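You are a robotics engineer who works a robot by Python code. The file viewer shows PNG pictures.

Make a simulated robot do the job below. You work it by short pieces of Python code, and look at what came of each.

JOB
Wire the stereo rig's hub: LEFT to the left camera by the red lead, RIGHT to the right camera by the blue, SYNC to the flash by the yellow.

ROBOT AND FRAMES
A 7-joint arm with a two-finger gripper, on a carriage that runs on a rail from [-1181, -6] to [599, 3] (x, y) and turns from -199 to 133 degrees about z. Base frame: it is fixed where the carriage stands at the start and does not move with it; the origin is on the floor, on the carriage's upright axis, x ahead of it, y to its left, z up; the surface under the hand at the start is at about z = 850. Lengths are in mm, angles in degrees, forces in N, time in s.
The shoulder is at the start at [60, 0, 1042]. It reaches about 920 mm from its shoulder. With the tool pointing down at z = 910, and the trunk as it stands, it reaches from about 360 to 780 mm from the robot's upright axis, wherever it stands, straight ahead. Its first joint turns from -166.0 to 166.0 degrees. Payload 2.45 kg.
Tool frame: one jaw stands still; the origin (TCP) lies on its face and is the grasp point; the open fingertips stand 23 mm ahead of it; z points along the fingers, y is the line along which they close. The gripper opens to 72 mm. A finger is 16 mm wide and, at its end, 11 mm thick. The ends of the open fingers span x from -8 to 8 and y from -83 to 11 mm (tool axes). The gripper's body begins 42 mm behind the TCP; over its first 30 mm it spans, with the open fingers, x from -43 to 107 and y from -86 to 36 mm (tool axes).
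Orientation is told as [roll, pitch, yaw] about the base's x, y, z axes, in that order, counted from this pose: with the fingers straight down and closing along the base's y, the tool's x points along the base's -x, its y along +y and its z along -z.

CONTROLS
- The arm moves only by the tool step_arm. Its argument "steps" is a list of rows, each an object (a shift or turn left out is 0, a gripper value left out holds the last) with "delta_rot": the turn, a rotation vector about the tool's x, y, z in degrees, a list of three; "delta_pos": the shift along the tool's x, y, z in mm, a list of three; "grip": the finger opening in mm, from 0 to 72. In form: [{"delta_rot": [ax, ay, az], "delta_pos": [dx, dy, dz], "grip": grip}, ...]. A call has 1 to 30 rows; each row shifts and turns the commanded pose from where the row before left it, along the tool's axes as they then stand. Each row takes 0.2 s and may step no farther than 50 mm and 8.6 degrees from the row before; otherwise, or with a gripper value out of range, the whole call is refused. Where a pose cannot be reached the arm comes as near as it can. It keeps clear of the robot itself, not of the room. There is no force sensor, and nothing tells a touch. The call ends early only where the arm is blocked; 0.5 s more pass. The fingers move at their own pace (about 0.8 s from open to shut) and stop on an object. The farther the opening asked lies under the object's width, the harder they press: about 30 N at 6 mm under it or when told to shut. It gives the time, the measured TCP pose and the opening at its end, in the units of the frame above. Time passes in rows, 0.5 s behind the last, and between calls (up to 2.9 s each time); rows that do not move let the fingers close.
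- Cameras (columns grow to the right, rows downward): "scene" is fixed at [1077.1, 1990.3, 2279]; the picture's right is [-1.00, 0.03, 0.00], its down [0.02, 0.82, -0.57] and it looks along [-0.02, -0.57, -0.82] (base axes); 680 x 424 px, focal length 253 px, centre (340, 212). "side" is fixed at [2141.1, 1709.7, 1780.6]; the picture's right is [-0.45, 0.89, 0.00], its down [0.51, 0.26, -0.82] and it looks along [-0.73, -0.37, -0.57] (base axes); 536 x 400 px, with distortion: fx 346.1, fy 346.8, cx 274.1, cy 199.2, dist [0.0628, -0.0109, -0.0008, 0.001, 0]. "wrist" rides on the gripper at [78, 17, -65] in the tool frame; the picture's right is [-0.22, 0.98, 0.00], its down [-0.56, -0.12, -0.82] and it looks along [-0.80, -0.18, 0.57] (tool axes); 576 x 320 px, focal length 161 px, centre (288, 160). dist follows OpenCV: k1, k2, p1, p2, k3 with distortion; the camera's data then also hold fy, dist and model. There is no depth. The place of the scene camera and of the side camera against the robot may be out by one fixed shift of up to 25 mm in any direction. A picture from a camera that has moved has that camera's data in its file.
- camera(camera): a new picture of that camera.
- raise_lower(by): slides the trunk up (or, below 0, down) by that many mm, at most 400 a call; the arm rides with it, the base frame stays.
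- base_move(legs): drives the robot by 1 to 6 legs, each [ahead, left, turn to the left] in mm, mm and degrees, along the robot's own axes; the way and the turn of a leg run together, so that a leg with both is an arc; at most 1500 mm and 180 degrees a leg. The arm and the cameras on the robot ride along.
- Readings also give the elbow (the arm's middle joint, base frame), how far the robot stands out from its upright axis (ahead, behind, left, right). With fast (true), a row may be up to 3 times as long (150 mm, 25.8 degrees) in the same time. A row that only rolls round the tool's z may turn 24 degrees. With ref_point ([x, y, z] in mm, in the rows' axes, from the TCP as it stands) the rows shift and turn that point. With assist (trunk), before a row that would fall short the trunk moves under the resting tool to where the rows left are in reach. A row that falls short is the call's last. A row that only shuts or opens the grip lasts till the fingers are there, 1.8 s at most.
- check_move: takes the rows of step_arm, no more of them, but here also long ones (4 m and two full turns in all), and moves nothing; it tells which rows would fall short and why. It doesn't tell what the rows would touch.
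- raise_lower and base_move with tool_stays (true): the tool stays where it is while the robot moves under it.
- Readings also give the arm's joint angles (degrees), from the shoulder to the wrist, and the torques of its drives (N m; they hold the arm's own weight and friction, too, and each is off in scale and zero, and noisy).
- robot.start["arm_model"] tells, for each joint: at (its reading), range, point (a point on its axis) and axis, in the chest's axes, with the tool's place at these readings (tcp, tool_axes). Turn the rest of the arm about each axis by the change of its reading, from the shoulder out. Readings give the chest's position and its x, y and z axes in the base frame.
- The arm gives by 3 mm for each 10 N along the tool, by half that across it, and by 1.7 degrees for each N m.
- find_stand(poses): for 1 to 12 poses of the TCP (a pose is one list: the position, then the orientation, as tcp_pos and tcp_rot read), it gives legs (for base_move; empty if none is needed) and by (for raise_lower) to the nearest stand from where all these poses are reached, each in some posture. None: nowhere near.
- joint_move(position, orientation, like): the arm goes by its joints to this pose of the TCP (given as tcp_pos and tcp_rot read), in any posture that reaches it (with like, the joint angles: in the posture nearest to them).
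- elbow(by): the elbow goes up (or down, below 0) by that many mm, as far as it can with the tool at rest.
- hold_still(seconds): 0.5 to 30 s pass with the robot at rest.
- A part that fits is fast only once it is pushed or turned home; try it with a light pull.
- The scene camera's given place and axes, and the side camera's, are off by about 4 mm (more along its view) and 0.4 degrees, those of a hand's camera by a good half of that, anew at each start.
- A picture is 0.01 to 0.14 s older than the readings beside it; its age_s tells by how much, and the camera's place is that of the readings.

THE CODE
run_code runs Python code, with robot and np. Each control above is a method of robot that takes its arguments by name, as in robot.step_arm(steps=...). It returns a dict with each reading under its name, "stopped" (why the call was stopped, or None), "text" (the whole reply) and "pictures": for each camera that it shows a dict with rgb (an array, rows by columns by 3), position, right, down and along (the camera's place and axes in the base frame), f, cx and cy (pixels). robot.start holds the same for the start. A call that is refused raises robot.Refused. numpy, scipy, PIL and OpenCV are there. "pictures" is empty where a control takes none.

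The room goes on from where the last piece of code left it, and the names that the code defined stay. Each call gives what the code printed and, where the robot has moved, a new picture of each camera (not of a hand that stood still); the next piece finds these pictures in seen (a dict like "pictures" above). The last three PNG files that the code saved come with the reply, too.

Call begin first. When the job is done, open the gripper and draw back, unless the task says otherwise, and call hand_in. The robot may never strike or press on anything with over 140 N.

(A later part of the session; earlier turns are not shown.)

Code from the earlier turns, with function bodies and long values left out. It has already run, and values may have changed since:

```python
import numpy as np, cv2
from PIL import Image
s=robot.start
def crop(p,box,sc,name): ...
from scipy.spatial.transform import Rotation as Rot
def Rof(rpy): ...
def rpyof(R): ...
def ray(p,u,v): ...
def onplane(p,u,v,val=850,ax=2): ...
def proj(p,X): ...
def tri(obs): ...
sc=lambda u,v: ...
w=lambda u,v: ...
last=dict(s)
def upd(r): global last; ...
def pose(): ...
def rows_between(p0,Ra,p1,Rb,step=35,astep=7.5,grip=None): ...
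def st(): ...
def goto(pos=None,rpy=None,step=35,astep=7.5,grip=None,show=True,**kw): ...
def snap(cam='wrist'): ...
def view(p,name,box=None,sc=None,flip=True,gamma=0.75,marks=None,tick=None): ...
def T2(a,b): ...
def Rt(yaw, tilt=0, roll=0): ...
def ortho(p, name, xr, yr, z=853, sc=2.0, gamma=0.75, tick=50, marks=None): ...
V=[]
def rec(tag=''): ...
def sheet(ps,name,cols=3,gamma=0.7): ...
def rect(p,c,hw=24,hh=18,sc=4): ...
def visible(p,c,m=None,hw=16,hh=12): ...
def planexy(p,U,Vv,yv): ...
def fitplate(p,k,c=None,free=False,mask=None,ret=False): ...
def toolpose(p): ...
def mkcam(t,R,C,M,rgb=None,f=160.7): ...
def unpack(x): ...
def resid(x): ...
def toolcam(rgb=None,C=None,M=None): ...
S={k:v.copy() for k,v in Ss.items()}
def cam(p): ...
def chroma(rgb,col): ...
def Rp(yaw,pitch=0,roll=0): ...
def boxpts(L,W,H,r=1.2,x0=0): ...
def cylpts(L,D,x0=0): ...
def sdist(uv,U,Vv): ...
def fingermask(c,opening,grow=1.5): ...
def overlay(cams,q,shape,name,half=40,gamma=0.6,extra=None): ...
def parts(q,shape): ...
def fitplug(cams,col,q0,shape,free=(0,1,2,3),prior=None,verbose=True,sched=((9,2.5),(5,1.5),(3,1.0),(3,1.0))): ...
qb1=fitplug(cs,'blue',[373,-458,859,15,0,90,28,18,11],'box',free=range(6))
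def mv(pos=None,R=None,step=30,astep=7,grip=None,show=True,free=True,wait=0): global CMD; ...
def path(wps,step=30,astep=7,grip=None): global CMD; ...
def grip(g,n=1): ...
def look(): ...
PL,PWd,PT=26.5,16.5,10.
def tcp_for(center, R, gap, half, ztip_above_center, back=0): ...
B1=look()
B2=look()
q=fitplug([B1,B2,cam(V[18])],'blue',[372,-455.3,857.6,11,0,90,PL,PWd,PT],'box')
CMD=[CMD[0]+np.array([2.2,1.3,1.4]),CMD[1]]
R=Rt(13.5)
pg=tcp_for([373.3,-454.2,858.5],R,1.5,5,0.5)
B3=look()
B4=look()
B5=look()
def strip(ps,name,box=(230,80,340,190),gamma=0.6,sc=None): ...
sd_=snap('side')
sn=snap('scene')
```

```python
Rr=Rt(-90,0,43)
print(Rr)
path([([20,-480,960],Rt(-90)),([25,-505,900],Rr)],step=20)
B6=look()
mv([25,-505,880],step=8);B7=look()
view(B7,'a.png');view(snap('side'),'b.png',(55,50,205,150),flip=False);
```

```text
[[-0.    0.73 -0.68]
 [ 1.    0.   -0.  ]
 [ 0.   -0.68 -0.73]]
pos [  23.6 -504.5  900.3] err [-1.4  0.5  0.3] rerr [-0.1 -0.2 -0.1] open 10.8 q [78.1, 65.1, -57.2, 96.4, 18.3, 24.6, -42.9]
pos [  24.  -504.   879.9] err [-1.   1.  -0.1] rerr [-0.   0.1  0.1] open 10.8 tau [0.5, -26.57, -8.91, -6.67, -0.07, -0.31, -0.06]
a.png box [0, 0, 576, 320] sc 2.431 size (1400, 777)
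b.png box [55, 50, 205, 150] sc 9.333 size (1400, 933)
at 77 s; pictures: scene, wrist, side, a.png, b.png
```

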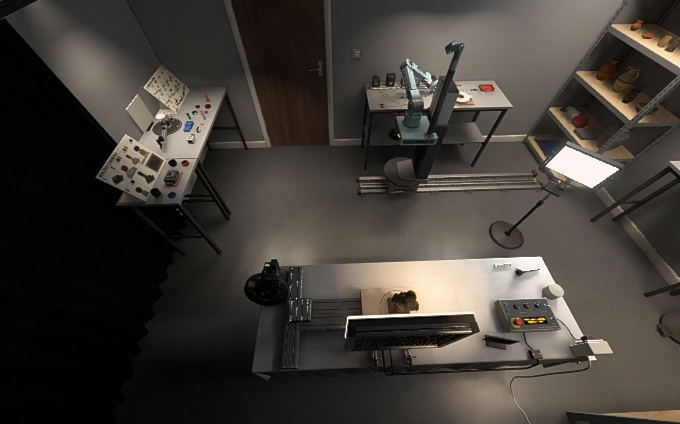

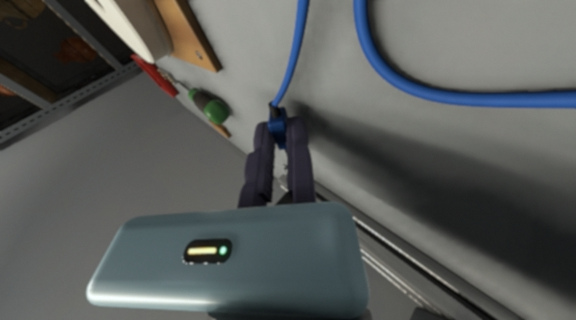

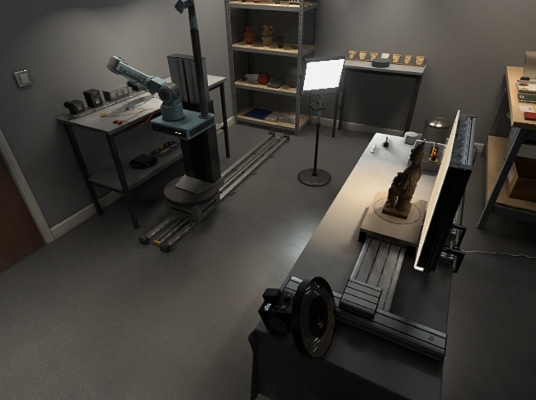

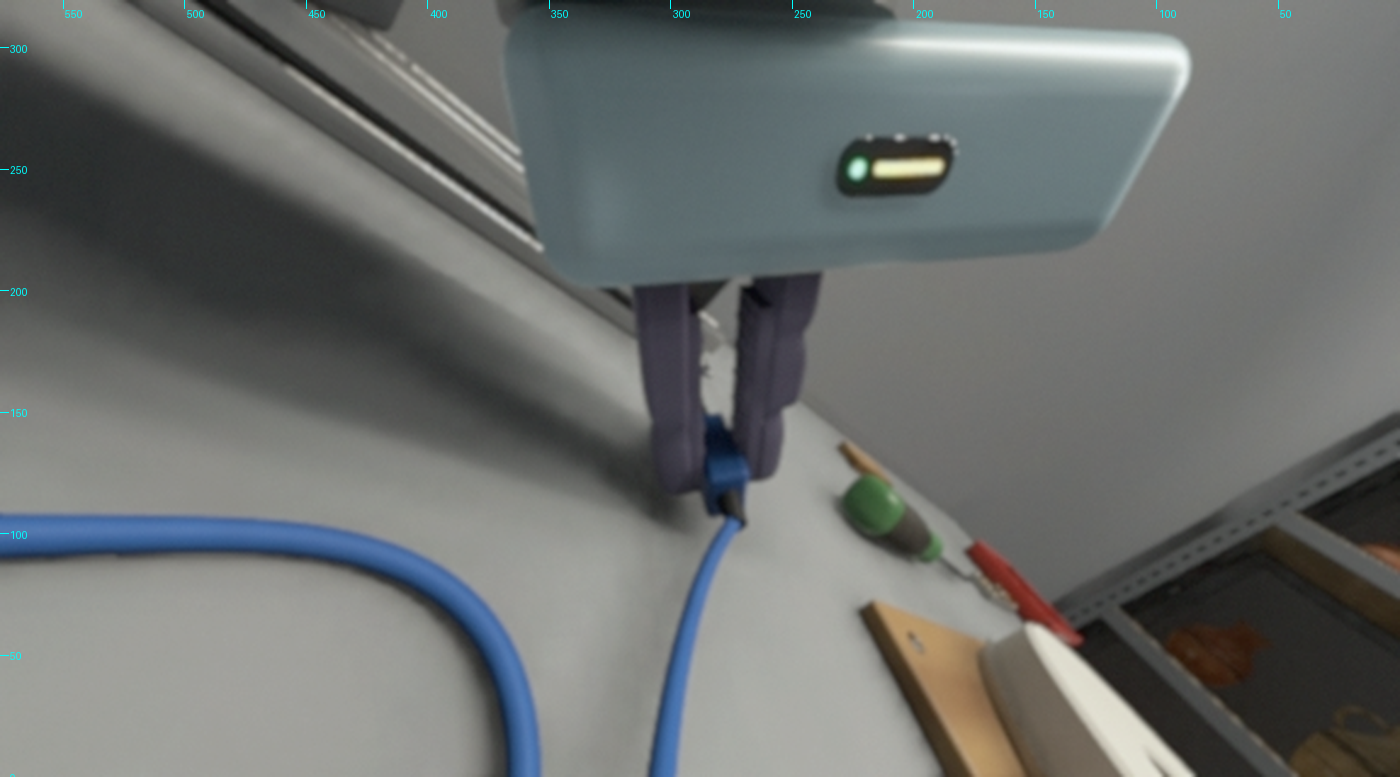

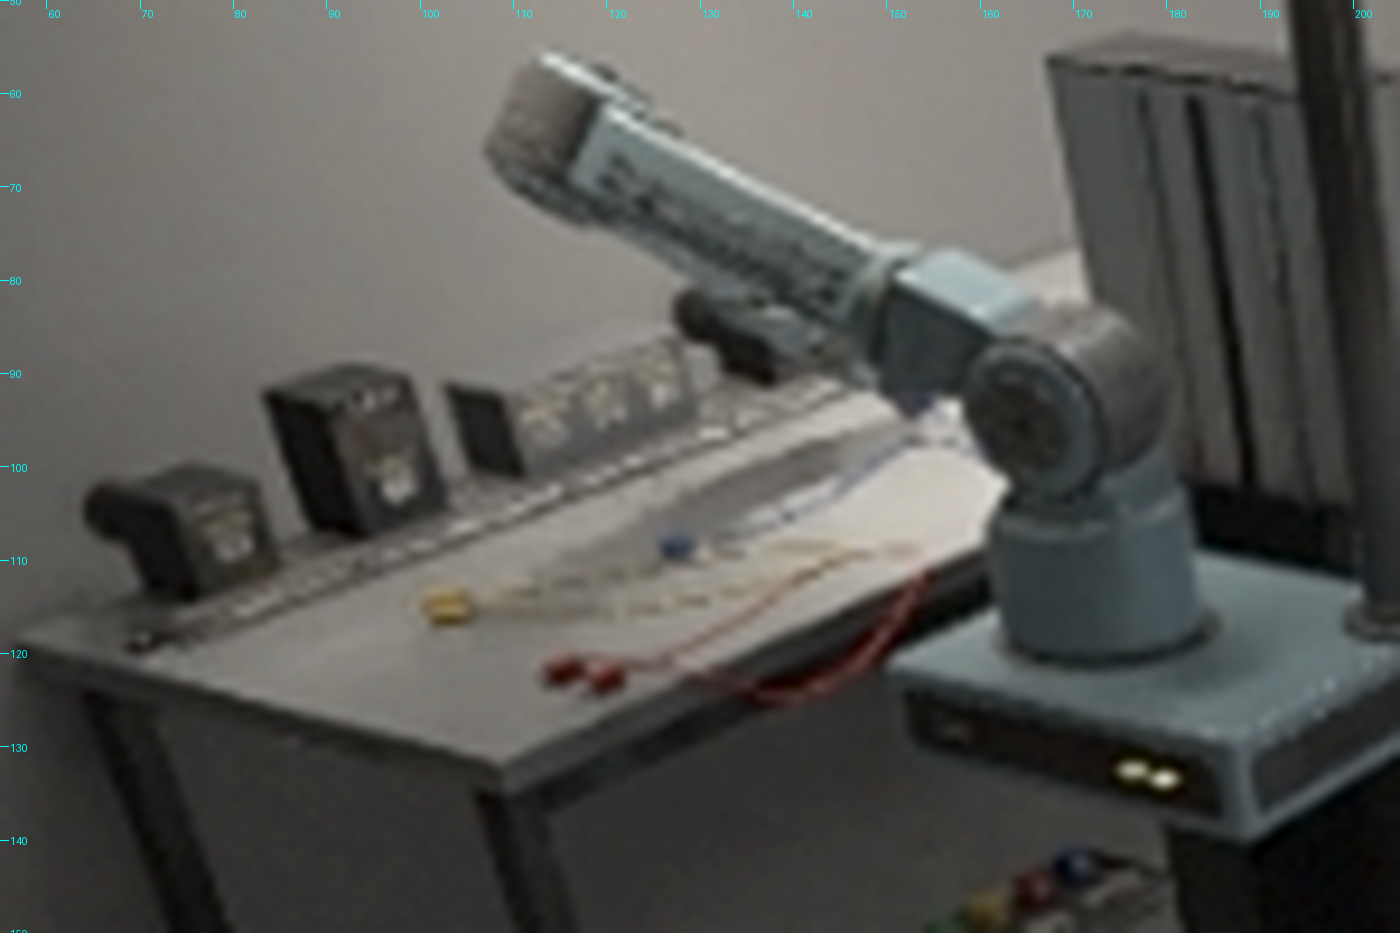

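```python
print(last['elbow'])
mv([25,-505,874.3],step=3,free=False);L=[look()]
grip(15.5,1);L.append(look())
mv([35,-505,874.8],step=5,free=False);L.append(look())
mv([50,-505,875.5],step=5,free=False);L.append(look())
strip(L,'a.png',(220,70,330,180))
```

```text
[399.6, -379.1, 1179.3]
pos [  23.  -504.5  874.2] err [-2.   0.5 -0.1] rerr [-0.1   0.08 -0.02] open 10.8 tau [-0.32, -25.3, -8.11, -5.13, 0.08, -0.07, -0.03]
opening 15.4 [22.9, -504.5, 874.3]
pos [  33.4 -505.5  875. ] err [-1.6 -0.5  0.2] rerr [-0.1   0.08 -0.02] open 15.9 tau [-0.45, -25.3, -7.7, -4.53, 0.0, 0.22, 0.0]
pos [  48.4 -504.3  874.6] err [-1.6  0.7 -0.9] rerr [-0.1  -0.12 -0.12] open 15.0 tau [-0.35, -27.23, -9.03, -5.39, -0.04, -0.12, -0.03]
at 81 s; pictures: scene, wrist, side, a.png
```

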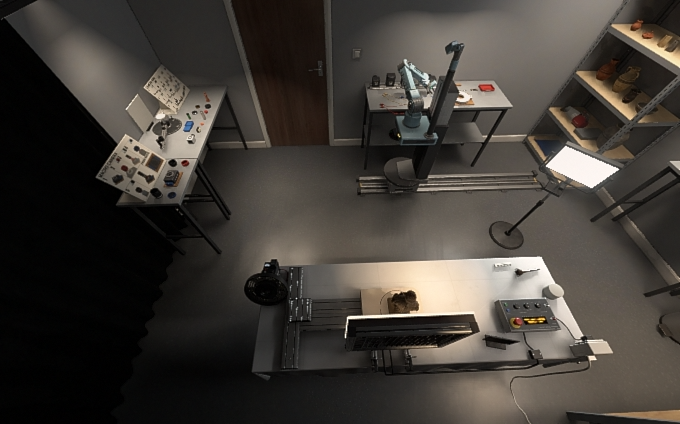

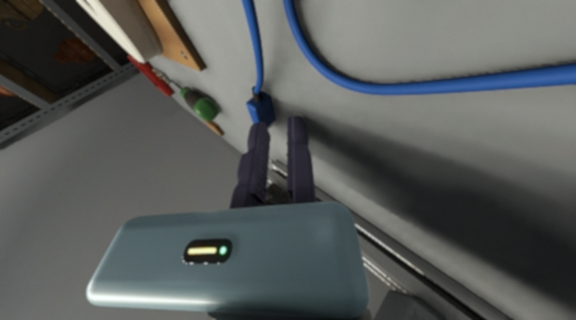

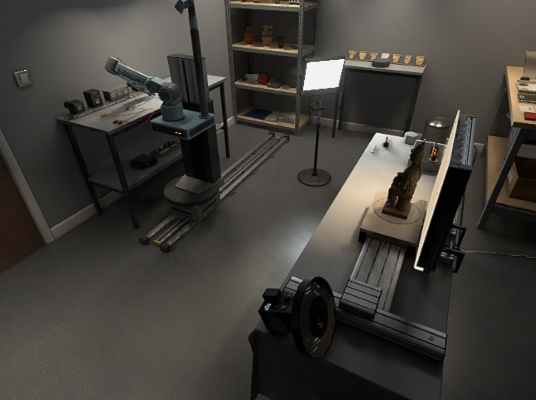

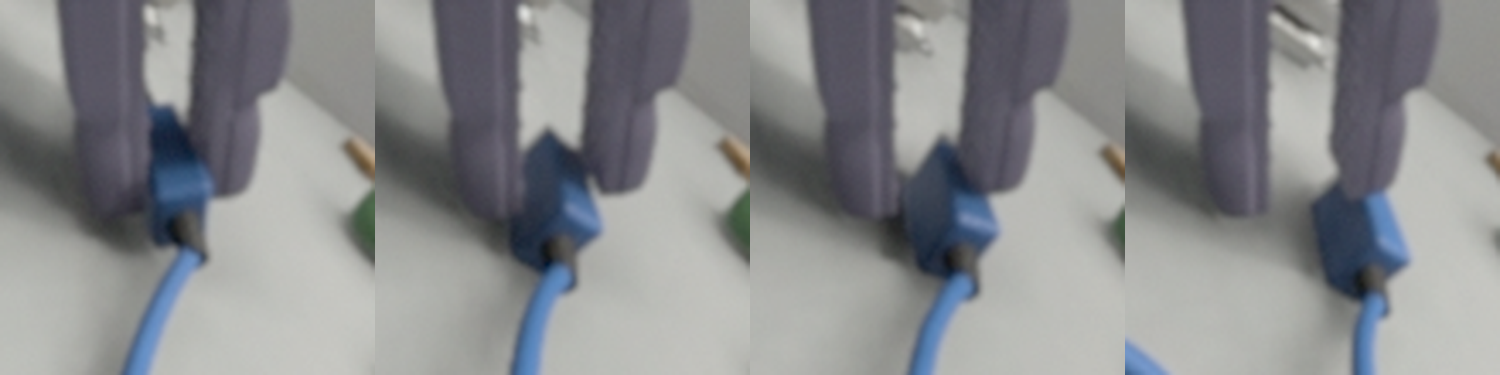

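```python
path([([55,-505,900],None),([40,-500,925],Rt(-90))],grip=40)
B8=look();view(B8,'a.png')
mv([110,-420,1060],Rt(-90,-35));B9=look();view(B9,'b.png');ortho(B9,'c.png',(-150,450),(-640,-220));
```

```text
pos [  38.5 -499.5  924.6] err [-1.5  0.5 -0.4] rerr [-0.2 -0.3 -0.1] open 39.8 q [104.0, 50.9, -31.5, 84.0, 13.5, 63.0, -71.5]
a.png box [0, 0, 576, 320] sc 2.431 size (1400, 777)
pos [ 107.7 -420.5 1059.6] err [-2.3 -0.5 -0.4] rerr [-0.1  -0.08 -0.36] open 39.8 tau [-0.22, -26.09, -5.16, -9.93, -0.32, 0.2, 0.1]
b.png box [0, 0, 576, 320] sc 2.431 size (1400, 777)
at 85 s; pictures: scene, wrist, side, a.png, b.png, c.png
```

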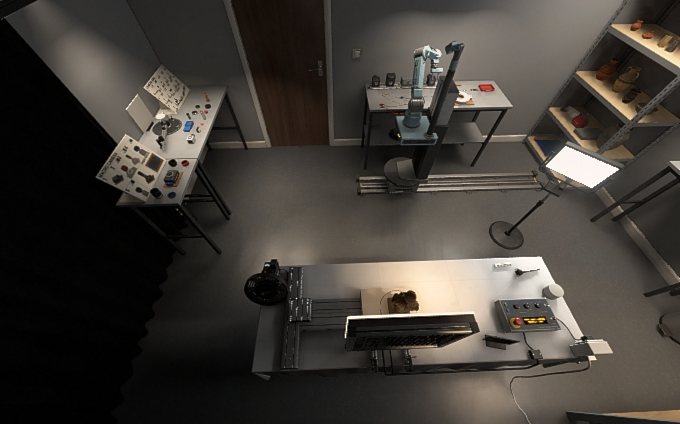

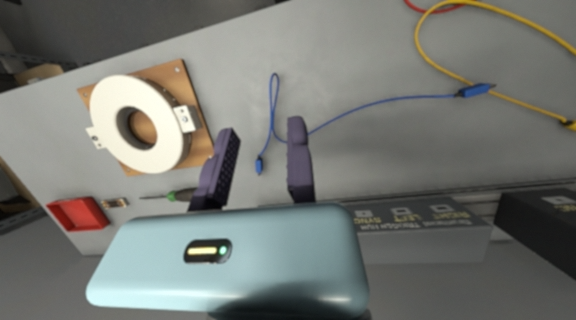

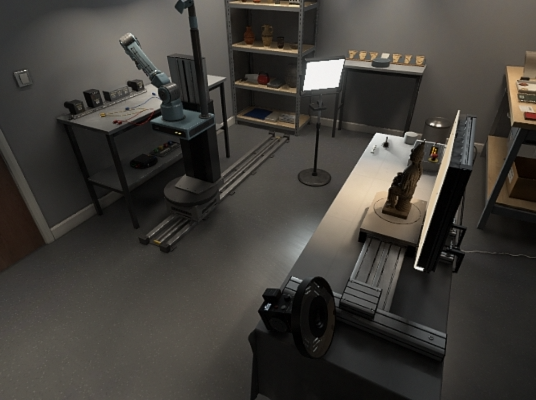

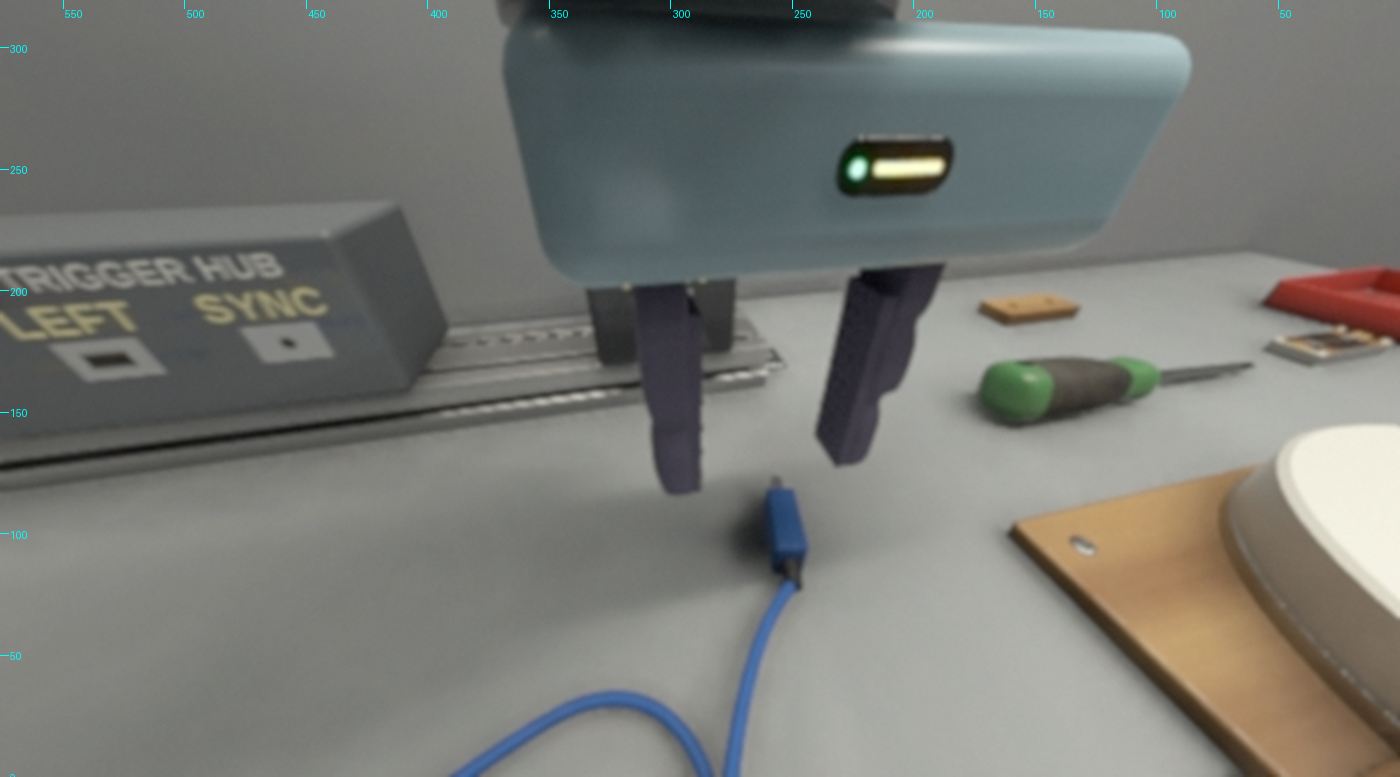

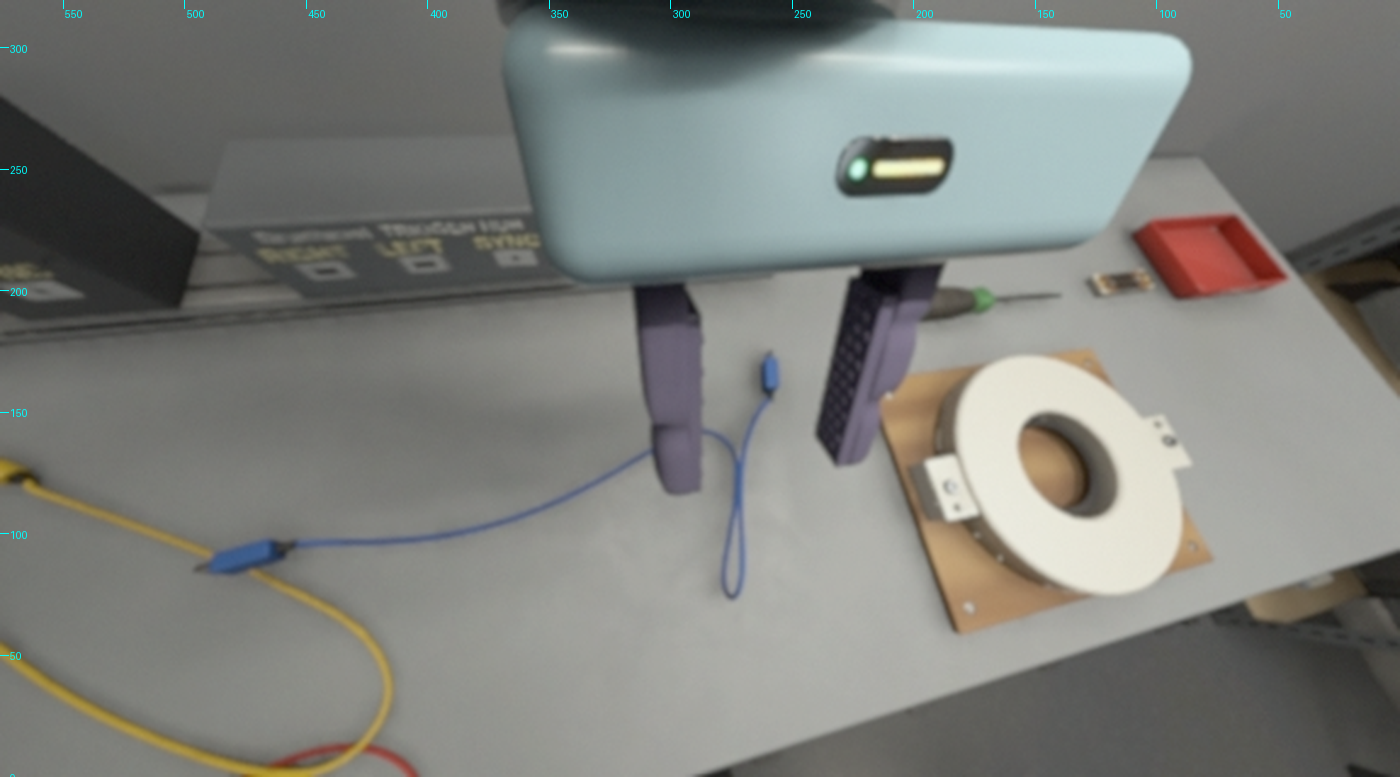

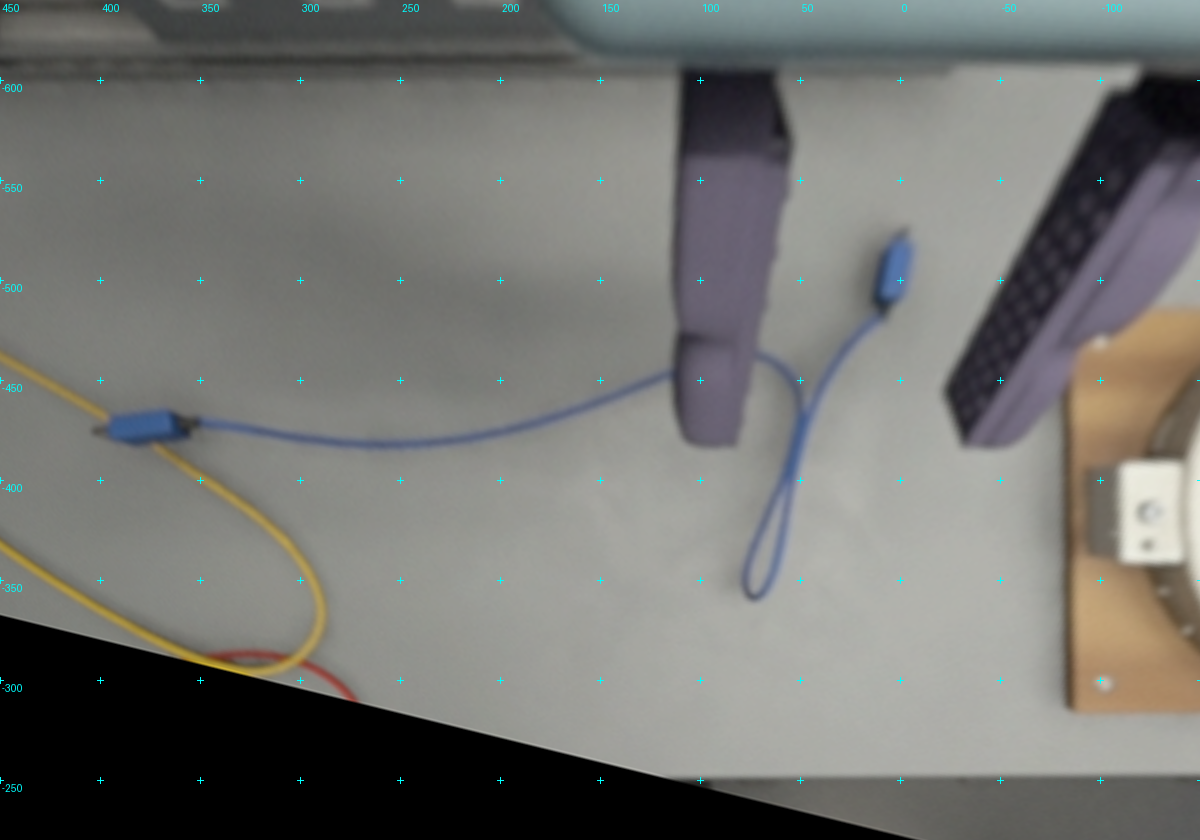

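```python
CMD[0]=CMD[0]+[-1.3,0,0]
path([([40,-490,960],Rt(-95,-10)),([10,-510,905],Rt(-125,0))],grip=40);B10=look()
mv([12,-503,900],Rt(-98,0));B11=look()
PL,PWd,PT=26.5,17,11.
q=fitplug([B8,B10,B11],'blue',[3,-503,858.5,-98,0,90,PL,PWd,PT],'box',free=range(9));overlay([B8,B10,B11],q,'box','a.png')
```

```text
pos [  10.8 -508.9  904. ] err [ 0.8  1.1 -1. ] rerr [-0.2  -0.11 -0.1 ] open 39.8 q [102.7, 58.2, -40.2, 77.8, 21.6, 68.7, -44.7]
pos [  11.9 -502.8  898.8] err [-0.1  0.2 -1.2] rerr [-0.11 -0.09  0.  ] open 39.8 tau [-0.04, -30.23, -5.41, -9.16, 0.08, 0.01, -0.01]
blue [   4.78 -502.52  855.98 -102.52   -2.53   97.23   28.12   16.67   10.59] rms 0.121
at 89 s; pictures: scene, wrist, side, a.png
```

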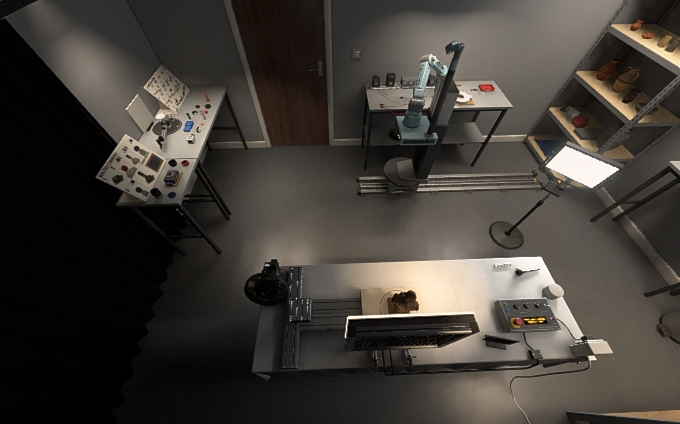

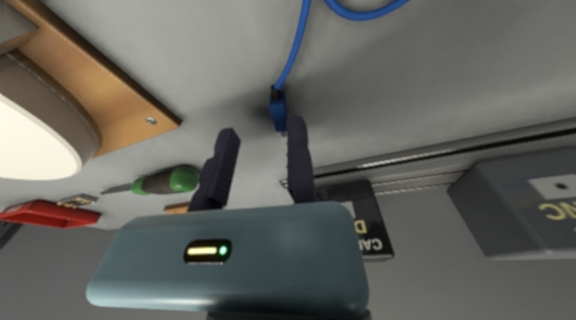

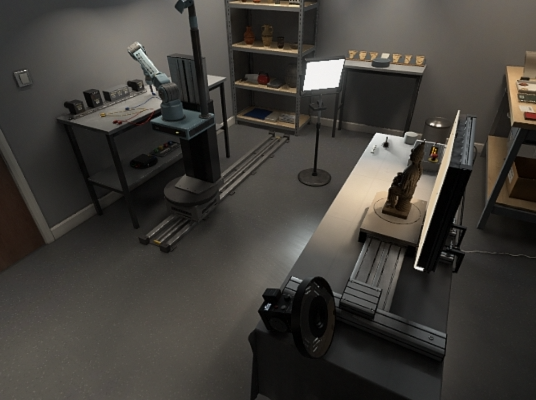

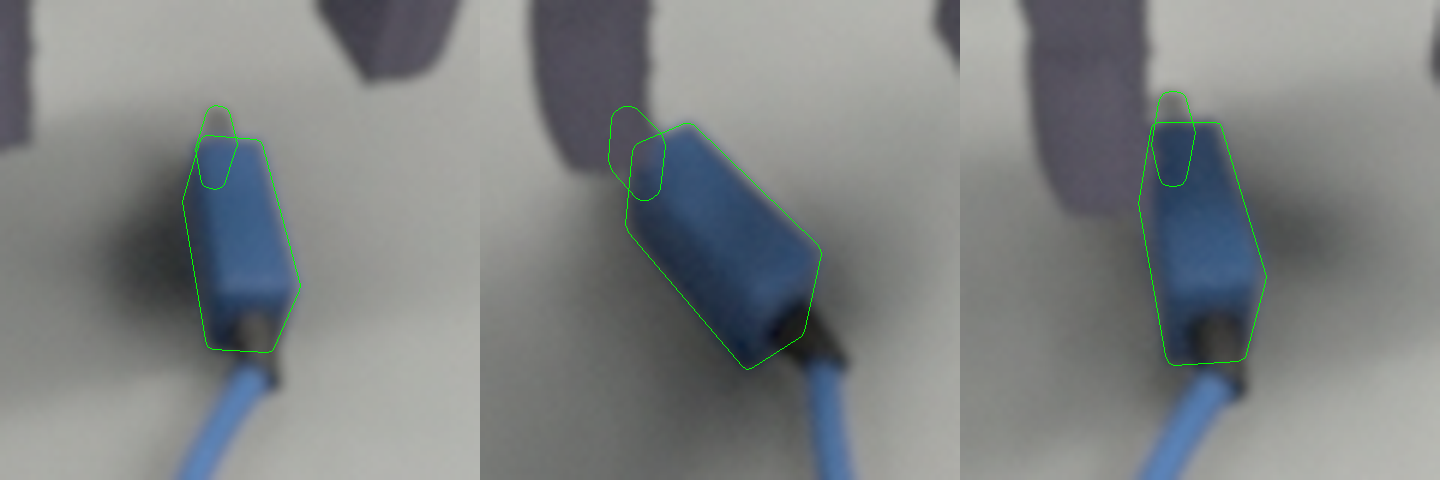

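```python
mv([70,-530,900],Rt(-90),grip=20)
mv([70,-530,878],step=8)
for z in np.arange(876,867,-1.0):
    r=mv([70,-530,z],free=False,show=False);t=r['joint torques'];print(z,r['tcp_pos'],t,r['joint angles'])
    if t[1]>-21: break
mv([70,-530,900])
```

```text
pos [  70.  -528.1  899.7] err [ 0.   1.9 -0.3] rerr [-0.1  0.  -0.2] open 20.1 tau [-0.02, -29.1, -4.69, -10.32, 0.11, 0.13, -0.02]
pos [  71.6 -528.1  877.9] err [ 1.6  1.9 -0.1] rerr [-0.18 -0.1  -0.16] open 20.1 tau [0.21, -30.17, -4.75, -9.43, 0.17, 0.03, -0.1]
876.0 [71.5, -529.4, 875.2] [0.34, -29.72, -4.35, -9.64, 0.12, 0.09, -0.04] [100.3, 56.5, -31.2, 82.5, 18.4, 59.0, -67.9]
875.0 [71.5, -529.4, 875.3] [0.25, -29.72, -4.34, -9.66, 0.06, 0.15, -0.06] [100.3, 56.5, -31.2, 82.5, 18.4, 59.0, -67.9]
874.0 [70.9, -529.5, 873.2] [0.14, -29.99, -4.93, -9.1, 0.09, 0.01, 0.01] [100.4, 56.8, -31.1, 82.2, 18.5, 59.0, -67.9]
873.0 [70.0, -529.9, 874.1] [-0.09, -29.77, -4.57, -9.27, -0.01, 0.22, -0.08] [100.4, 56.8, -31.1, 82.2, 18.5, 58.9, -67.9]
872.0 [70.0, -529.9, 874.1] [-0.19, -27.95, -4.36, -8.59, 0.14, 0.02, -0.03] [100.4, 56.9, -31.1, 82.2, 18.5, 58.9, -67.9]
871.0 [70.0, -529.9, 874.1] [0.61, -26.26, -3.49, -8.61, 0.17, 0.01, -0.06] [100.4, 56.9, -31.1, 82.2, 18.5, 58.9, -67.9]
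870.0 [70.0, -529.9, 874.1] [-1.56, -25.99, -3.07, -6.59, 0.3, 0.26, 0.07] [100.4, 56.9, -31.1, 82.2, 18.5, 58.8, -67.8]
869.0 [70.0, -529.9, 874.1] [0.66, -22.57, -3.03, -6.89, 0.08, -0.04, -0.08] [100.4, 56.9, -31.1, 82.2, 18.5, 58.8, -67.8]
868.0 [70.0, -529.9, 874.1] [1.28, -21.04, -2.62, -6.39, 0.18, -0.22, -0.07] [100.4, 56.9, -31.1, 82.1, 18.5, 58.9, -67.8]
pos [  70.7 -530.4  899.4] err [ 0.7 -0.4 -0.6] rerr [-0.14  0.02 -0.23] open 20.1 tau [-0.01, -29.31, -4.77, -10.37, 0.02, 0.15, -0.04]
at 95 s; pictures: scene, wrist, side
```

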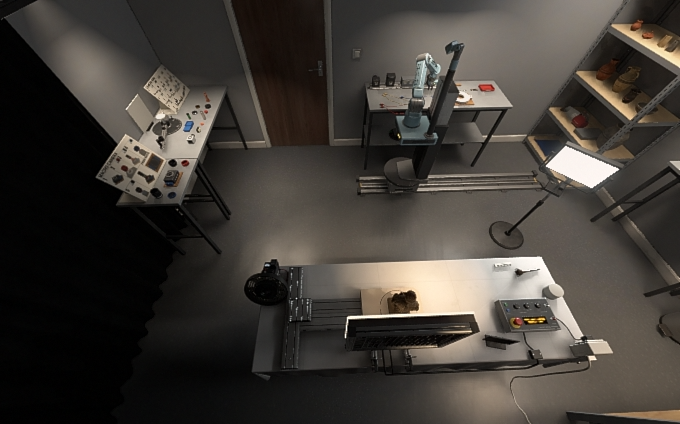

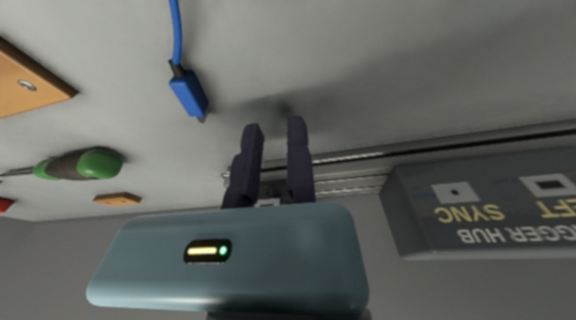

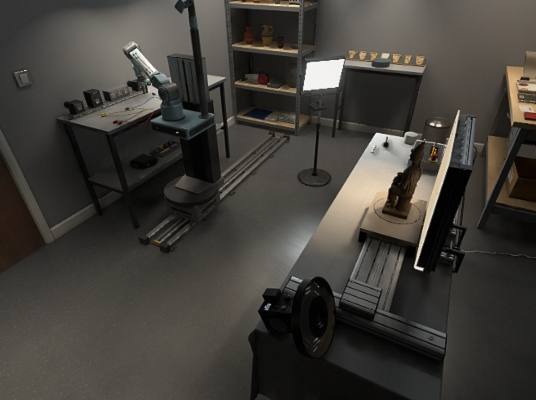

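```python
B12=look()
q=fitplug([B8,B10,B11,B12],'blue',[4,-503,858.5,-100,0,90,PL,PWd,PT],'box')
R=Rt(q[3]);pg=tcp_for([q[0],q[1],858.5],R,1.2,5.5,3.5)
path([(pg+[0,0,20],R)],grip=24);mv(pg,R,step=8);L=[look()];grip(0,2);L.append(look())
mv(pg+[0,0,15],step=10);Rr=Rt(-90,0,53);mv([25,-505,890],Rr);mv([25,-505,876],step=6);L.append(look())
for z in(874,873,872,871):
    r=mv([25,-505,z],free=False,show=False);print(z,r['tcp_pos'],r['joint torques'])
L.append(look());strip(L,'a.png',(220,70,330,180))
```

```text
blue [   5.76 -501.3   858.45 -101.6     0.     90.     26.5    17.     11.  ] rms 0.164
pos [  12.3 -503.   905.5] err [-0.02 -0.36  0.5 ] rerr [ 0.37 -0.18  0.  ] open 23.9 q [105.3, 55.9, -34.4, 79.3, 16.6, 65.3, -63.9]
pos [  12.5 -502.3  885.4] err [0.18 0.34 0.4 ] rerr [ 0.25 -0.26  0.1 ] open 23.9 tau [0.25, -30.13, -4.73, -10.11, 0.17, 0.03, 0.01]
opening 10.7 [12.6, -502.3, 885.5]
pos [  12.  -501.3  900.2] err [-0.32  1.34  0.2 ] rerr [ 0.2  -0.2   0.08] open 10.7 tau [-0.24, -30.51, -4.82, -10.17, -0.01, 0.16, -0.09]
pos [  24.9 -504.8  889.2] err [-0.1  0.2 -0.8] rerr [-0.  -0.1 -0. ] open 10.7 tau [0.26, -27.61, -10.02, -4.43, -0.12, -0.27, -0.13]
pos [  24.9 -507.4  874.3] err [-0.1 -2.4 -1.7] rerr [ 0.1  -0.18 -0.  ] open 10.7 tau [0.33, -27.57, -10.62, -3.94, -0.08, -0.21, -0.06]
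874 [25.9, -504.3, 873.5] [0.02, -26.77, -10.23, -4.67, -0.09, -0.22, -0.03]
873 [26.3, -505.5, 872.5] [0.03, -26.95, -10.61, -4.55, -0.04, -0.27, -0.01]
872 [26.3, -505.4, 872.1] [-0.6, -26.29, -9.83, -3.99, 0.05, -0.19, 0.02]
871 [26.4, -505.2, 872.1] [0.49, -25.98, -8.67, -2.38, 0.01, 0.25, -0.06]
at 104 s; pictures: scene, wrist, side, a.png
```

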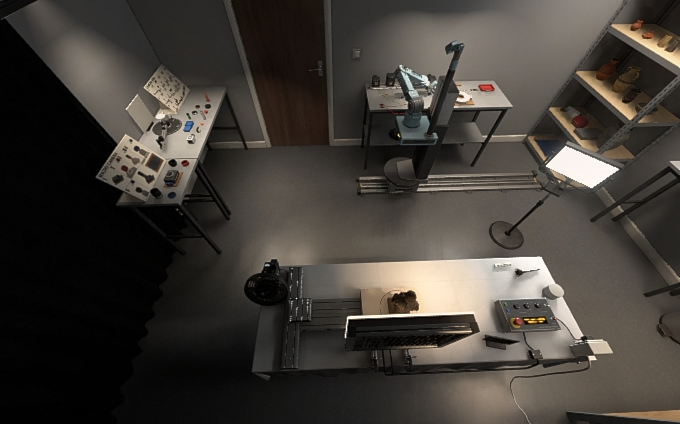

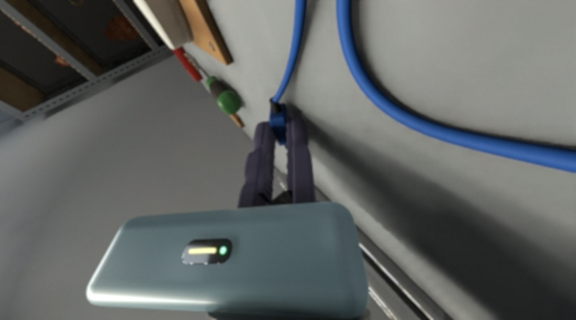

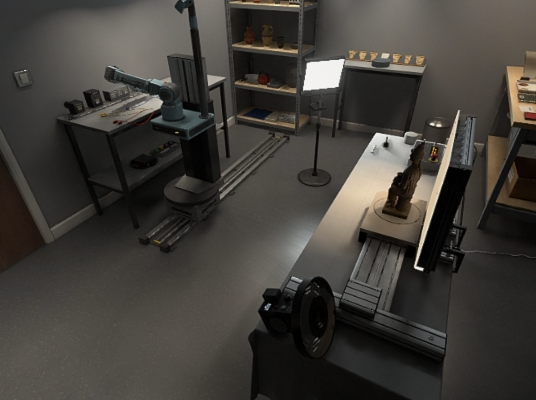

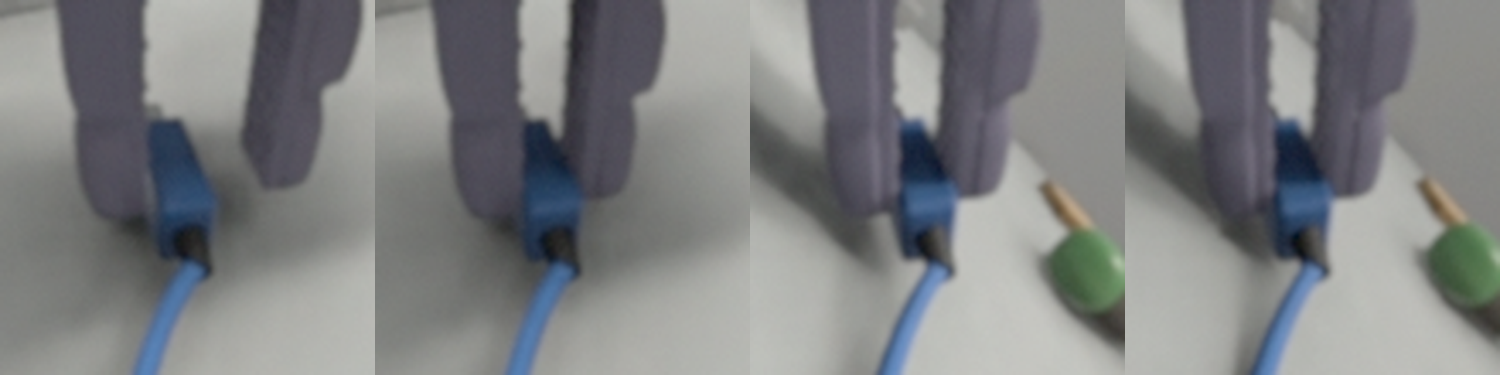

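```python
mv([25,-505,872.2],free=False,show=False)
grip(14,1);L=[look()]
mv([30,-505,872.4],step=3,free=False);L.append(look())
mv([36,-505,872.6],step=3,free=False);L.append(look())
mv([50,-505,874],step=5,free=False);L.append(look())
strip(L,'a.png',(220,70,330,180))
```

```text
opening 13.5 [24.6, -504.0, 872.9]
pos [  29.3 -504.2  873.7] err [-0.7  0.8  1.3] rerr [-0.02 -0.04 -0.1 ] open 14.0 tau [-0.05, -26.48, -10.69, -3.93, -0.12, -0.18, -0.03]
pos [  36.6 -504.1  873.4] err [0.6 0.9 0.8] rerr [-0.02 -0.04 -0.1 ] open 14.0 tau [0.24, -26.62, -10.79, -3.76, -0.16, -0.18, -0.08]
pos [  48.9 -504.   873. ] err [-1.1  1.  -1. ] rerr [-0.02 -0.04 -0.1 ] open 14.0 tau [-0.68, -26.31, -10.89, -4.35, -0.19, -0.17, 0.0]
at 108 s; pictures: scene, wrist, side, a.png
```

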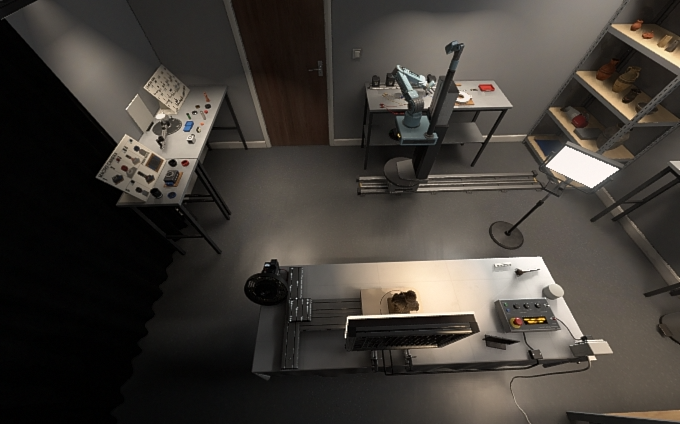

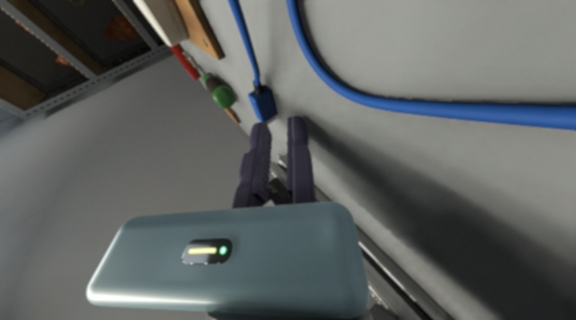

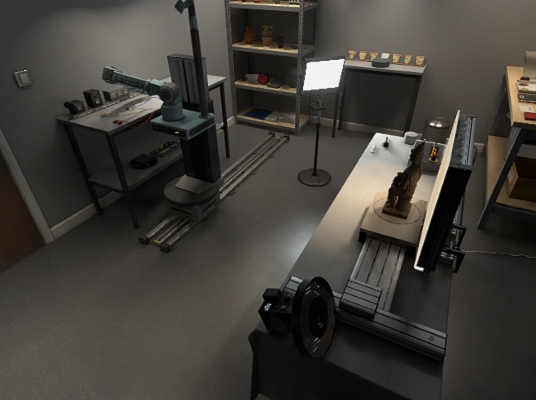

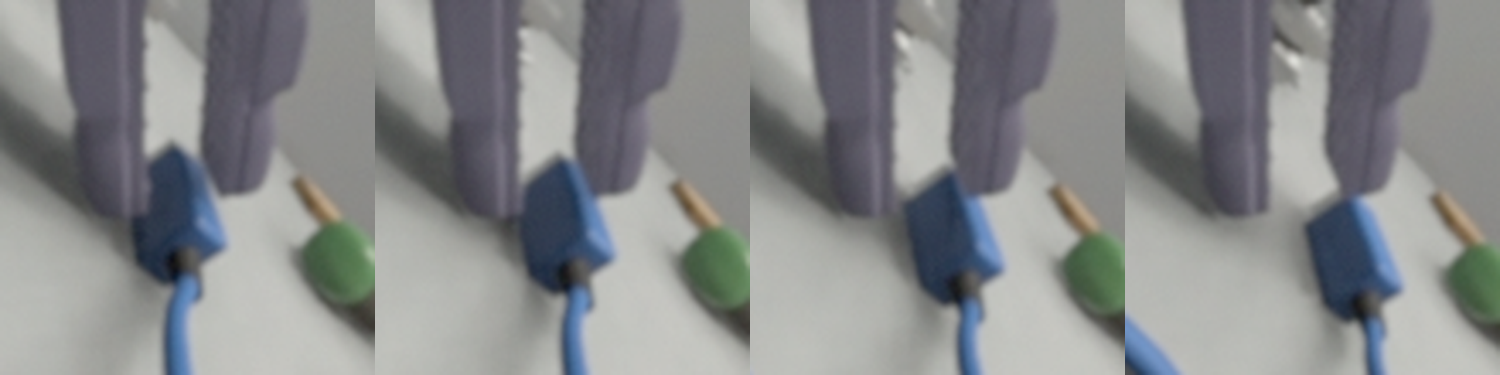

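```python
YAW=-89.66
def Rins(tilt=30,roll=90,yaw=YAW): return Rof([0,0,yaw])@Rot.from_euler('x',roll,degrees=True).as_matrix()@Rot.from_euler('y',-tilt,degrees=True).as_matrix()
print(Rins())
path([([70,-500,920],None),([200,-480,1020],Rins(20,45))])
def chk(wps,step=45,astep=8):
    rows=[];p0,Ra=CMD
    for p1,R1 in wps:
        p1=np.array(p1,float);R1=Ra if R1 is None else R1
        rows.append({'delta_pos':(Ra.T@(p1-p0)).tolist(),'delta_rot':np.degrees(Rot.from_matrix(Ra.T@R1).as_rotvec()).tolist()});p0,Ra=p1,R1
    print(robot.check_move(steps=rows)['text'])
for k in('LEFT','RIGHT','camL','camR'):
    print(k);chk([(S[k]+[17,80,100],Rins()),(S[k]+[17,60,-5],None),(S[k]+[17,25,-5],None)])
```

```text
[[-0.51  0.   -0.86]
 [ 0.86  0.   -0.51]
 [-0.   -1.   -0.  ]]
pos [ 198.7 -478.4 1018.8] err [-1.3  1.6 -1.2] rerr [-0.01  0.02  0.32] open 14.0 q [47.3, 45.4, -67.4, 121.5, 19.4, 6.7, -35.9]
LEFT
every row is in reach
RIGHT
every row is in reach
camL
every row is in reach
camR
every row is in reach
at 110 s; pictures: scene, wrist, side
```

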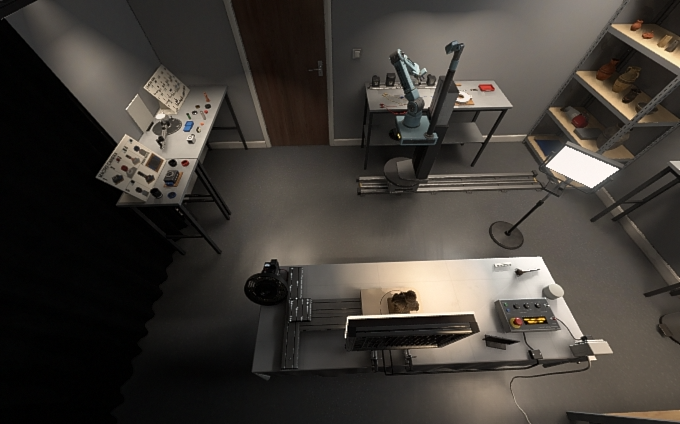

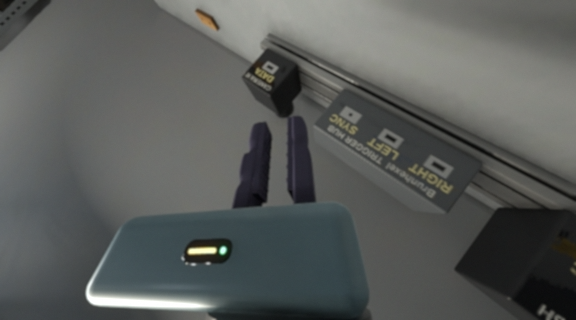

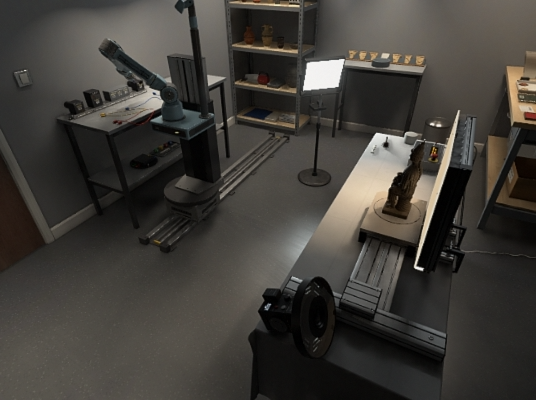

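```python
V.append(rec())
am=s['arm_model']
def fk(q,chest=None):
    T=np.eye(4);pts=[];axs=[]
    for i in range(7):
        a=np.array(am['axis'][i]);a/=np.linalg.norm(a);p=np.array(am['point'][i])
        pts.append(T[:3,:3]@p+T[:3,3]);axs.append(T[:3,:3]@a)
        Rj=Rot.from_rotvec(a*np.radians(q[i]-am['at'][i])).as_matrix();Tj=np.eye(4);Tj[:3,:3]=Rj;Tj[:3,3]=p-Rj@p;T=T@Tj
    if chest is None: chest=(np.array(last['chest position']),np.array(last['chest axes']).T)
    c,A=chest
    return A@(T[:3,:3]@am['tcp']+T[:3,3])+c,A@T[:3,:3]@np.array(am['tool_axes']).T,np.array(pts)@A.T+c,np.array(axs)@A.T
print(fk(last['joint angles'])[0],last['tcp_pos'])
mv([270,-480,1020],Rins(),astep=6);print(last['joint angles'],last['elbow'])
t,R,pts,axs=fk(last['joint angles']);print(pts,axs)
V.append(rec())
view(snap('side'),'a.png',(55,30,205,140),flip=False);view(snap('scene'),'b.png',(360,40,460,125),flip=False);
```

```text
[ 198.62 -478.21 1019.83] [198.7, -478.4, 1018.8]
pos [ 271.7 -479.4 1019.7] err [ 1.7  0.6 -0.3] rerr [0.17 0.1  0.06] open 14.0 tau [0.53, -21.76, -10.8, -0.43, 0.2, -0.08, -0.1]
[26.0, 90.7, -86.5, 128.0, 30.1, -6.2, -24.6] [705.1, -215.4, 1033.4]
[[ 356.42    1.52  874.51]
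 [ 356.4     1.51 1042.91]
 [ 465.6   -52.38 1041.41]
 [ 703.36 -212.42 1035.66]
 [ 626.59 -291.66 1029.62]
 [ 428.11 -387.01 1020.66]
 [ 367.82 -422.58 1020.68]] [[ 0.    0.   -1.  ]
 [ 0.44  0.9   0.  ]
 [ 0.9  -0.44 -0.01]
 [ 0.02  0.06 -1.  ]
 [-0.9  -0.43 -0.04]
 [-0.25 -0.56 -0.79]
 [-0.86 -0.51  0.  ]]
a.png box [55, 30, 205, 140] sc 9.091 size (1363, 1000)
b.png box [360, 40, 460, 125] sc 11.765 size (1176, 1000)
at 112 s; pictures: scene, wrist, side, a.png, b.png
```

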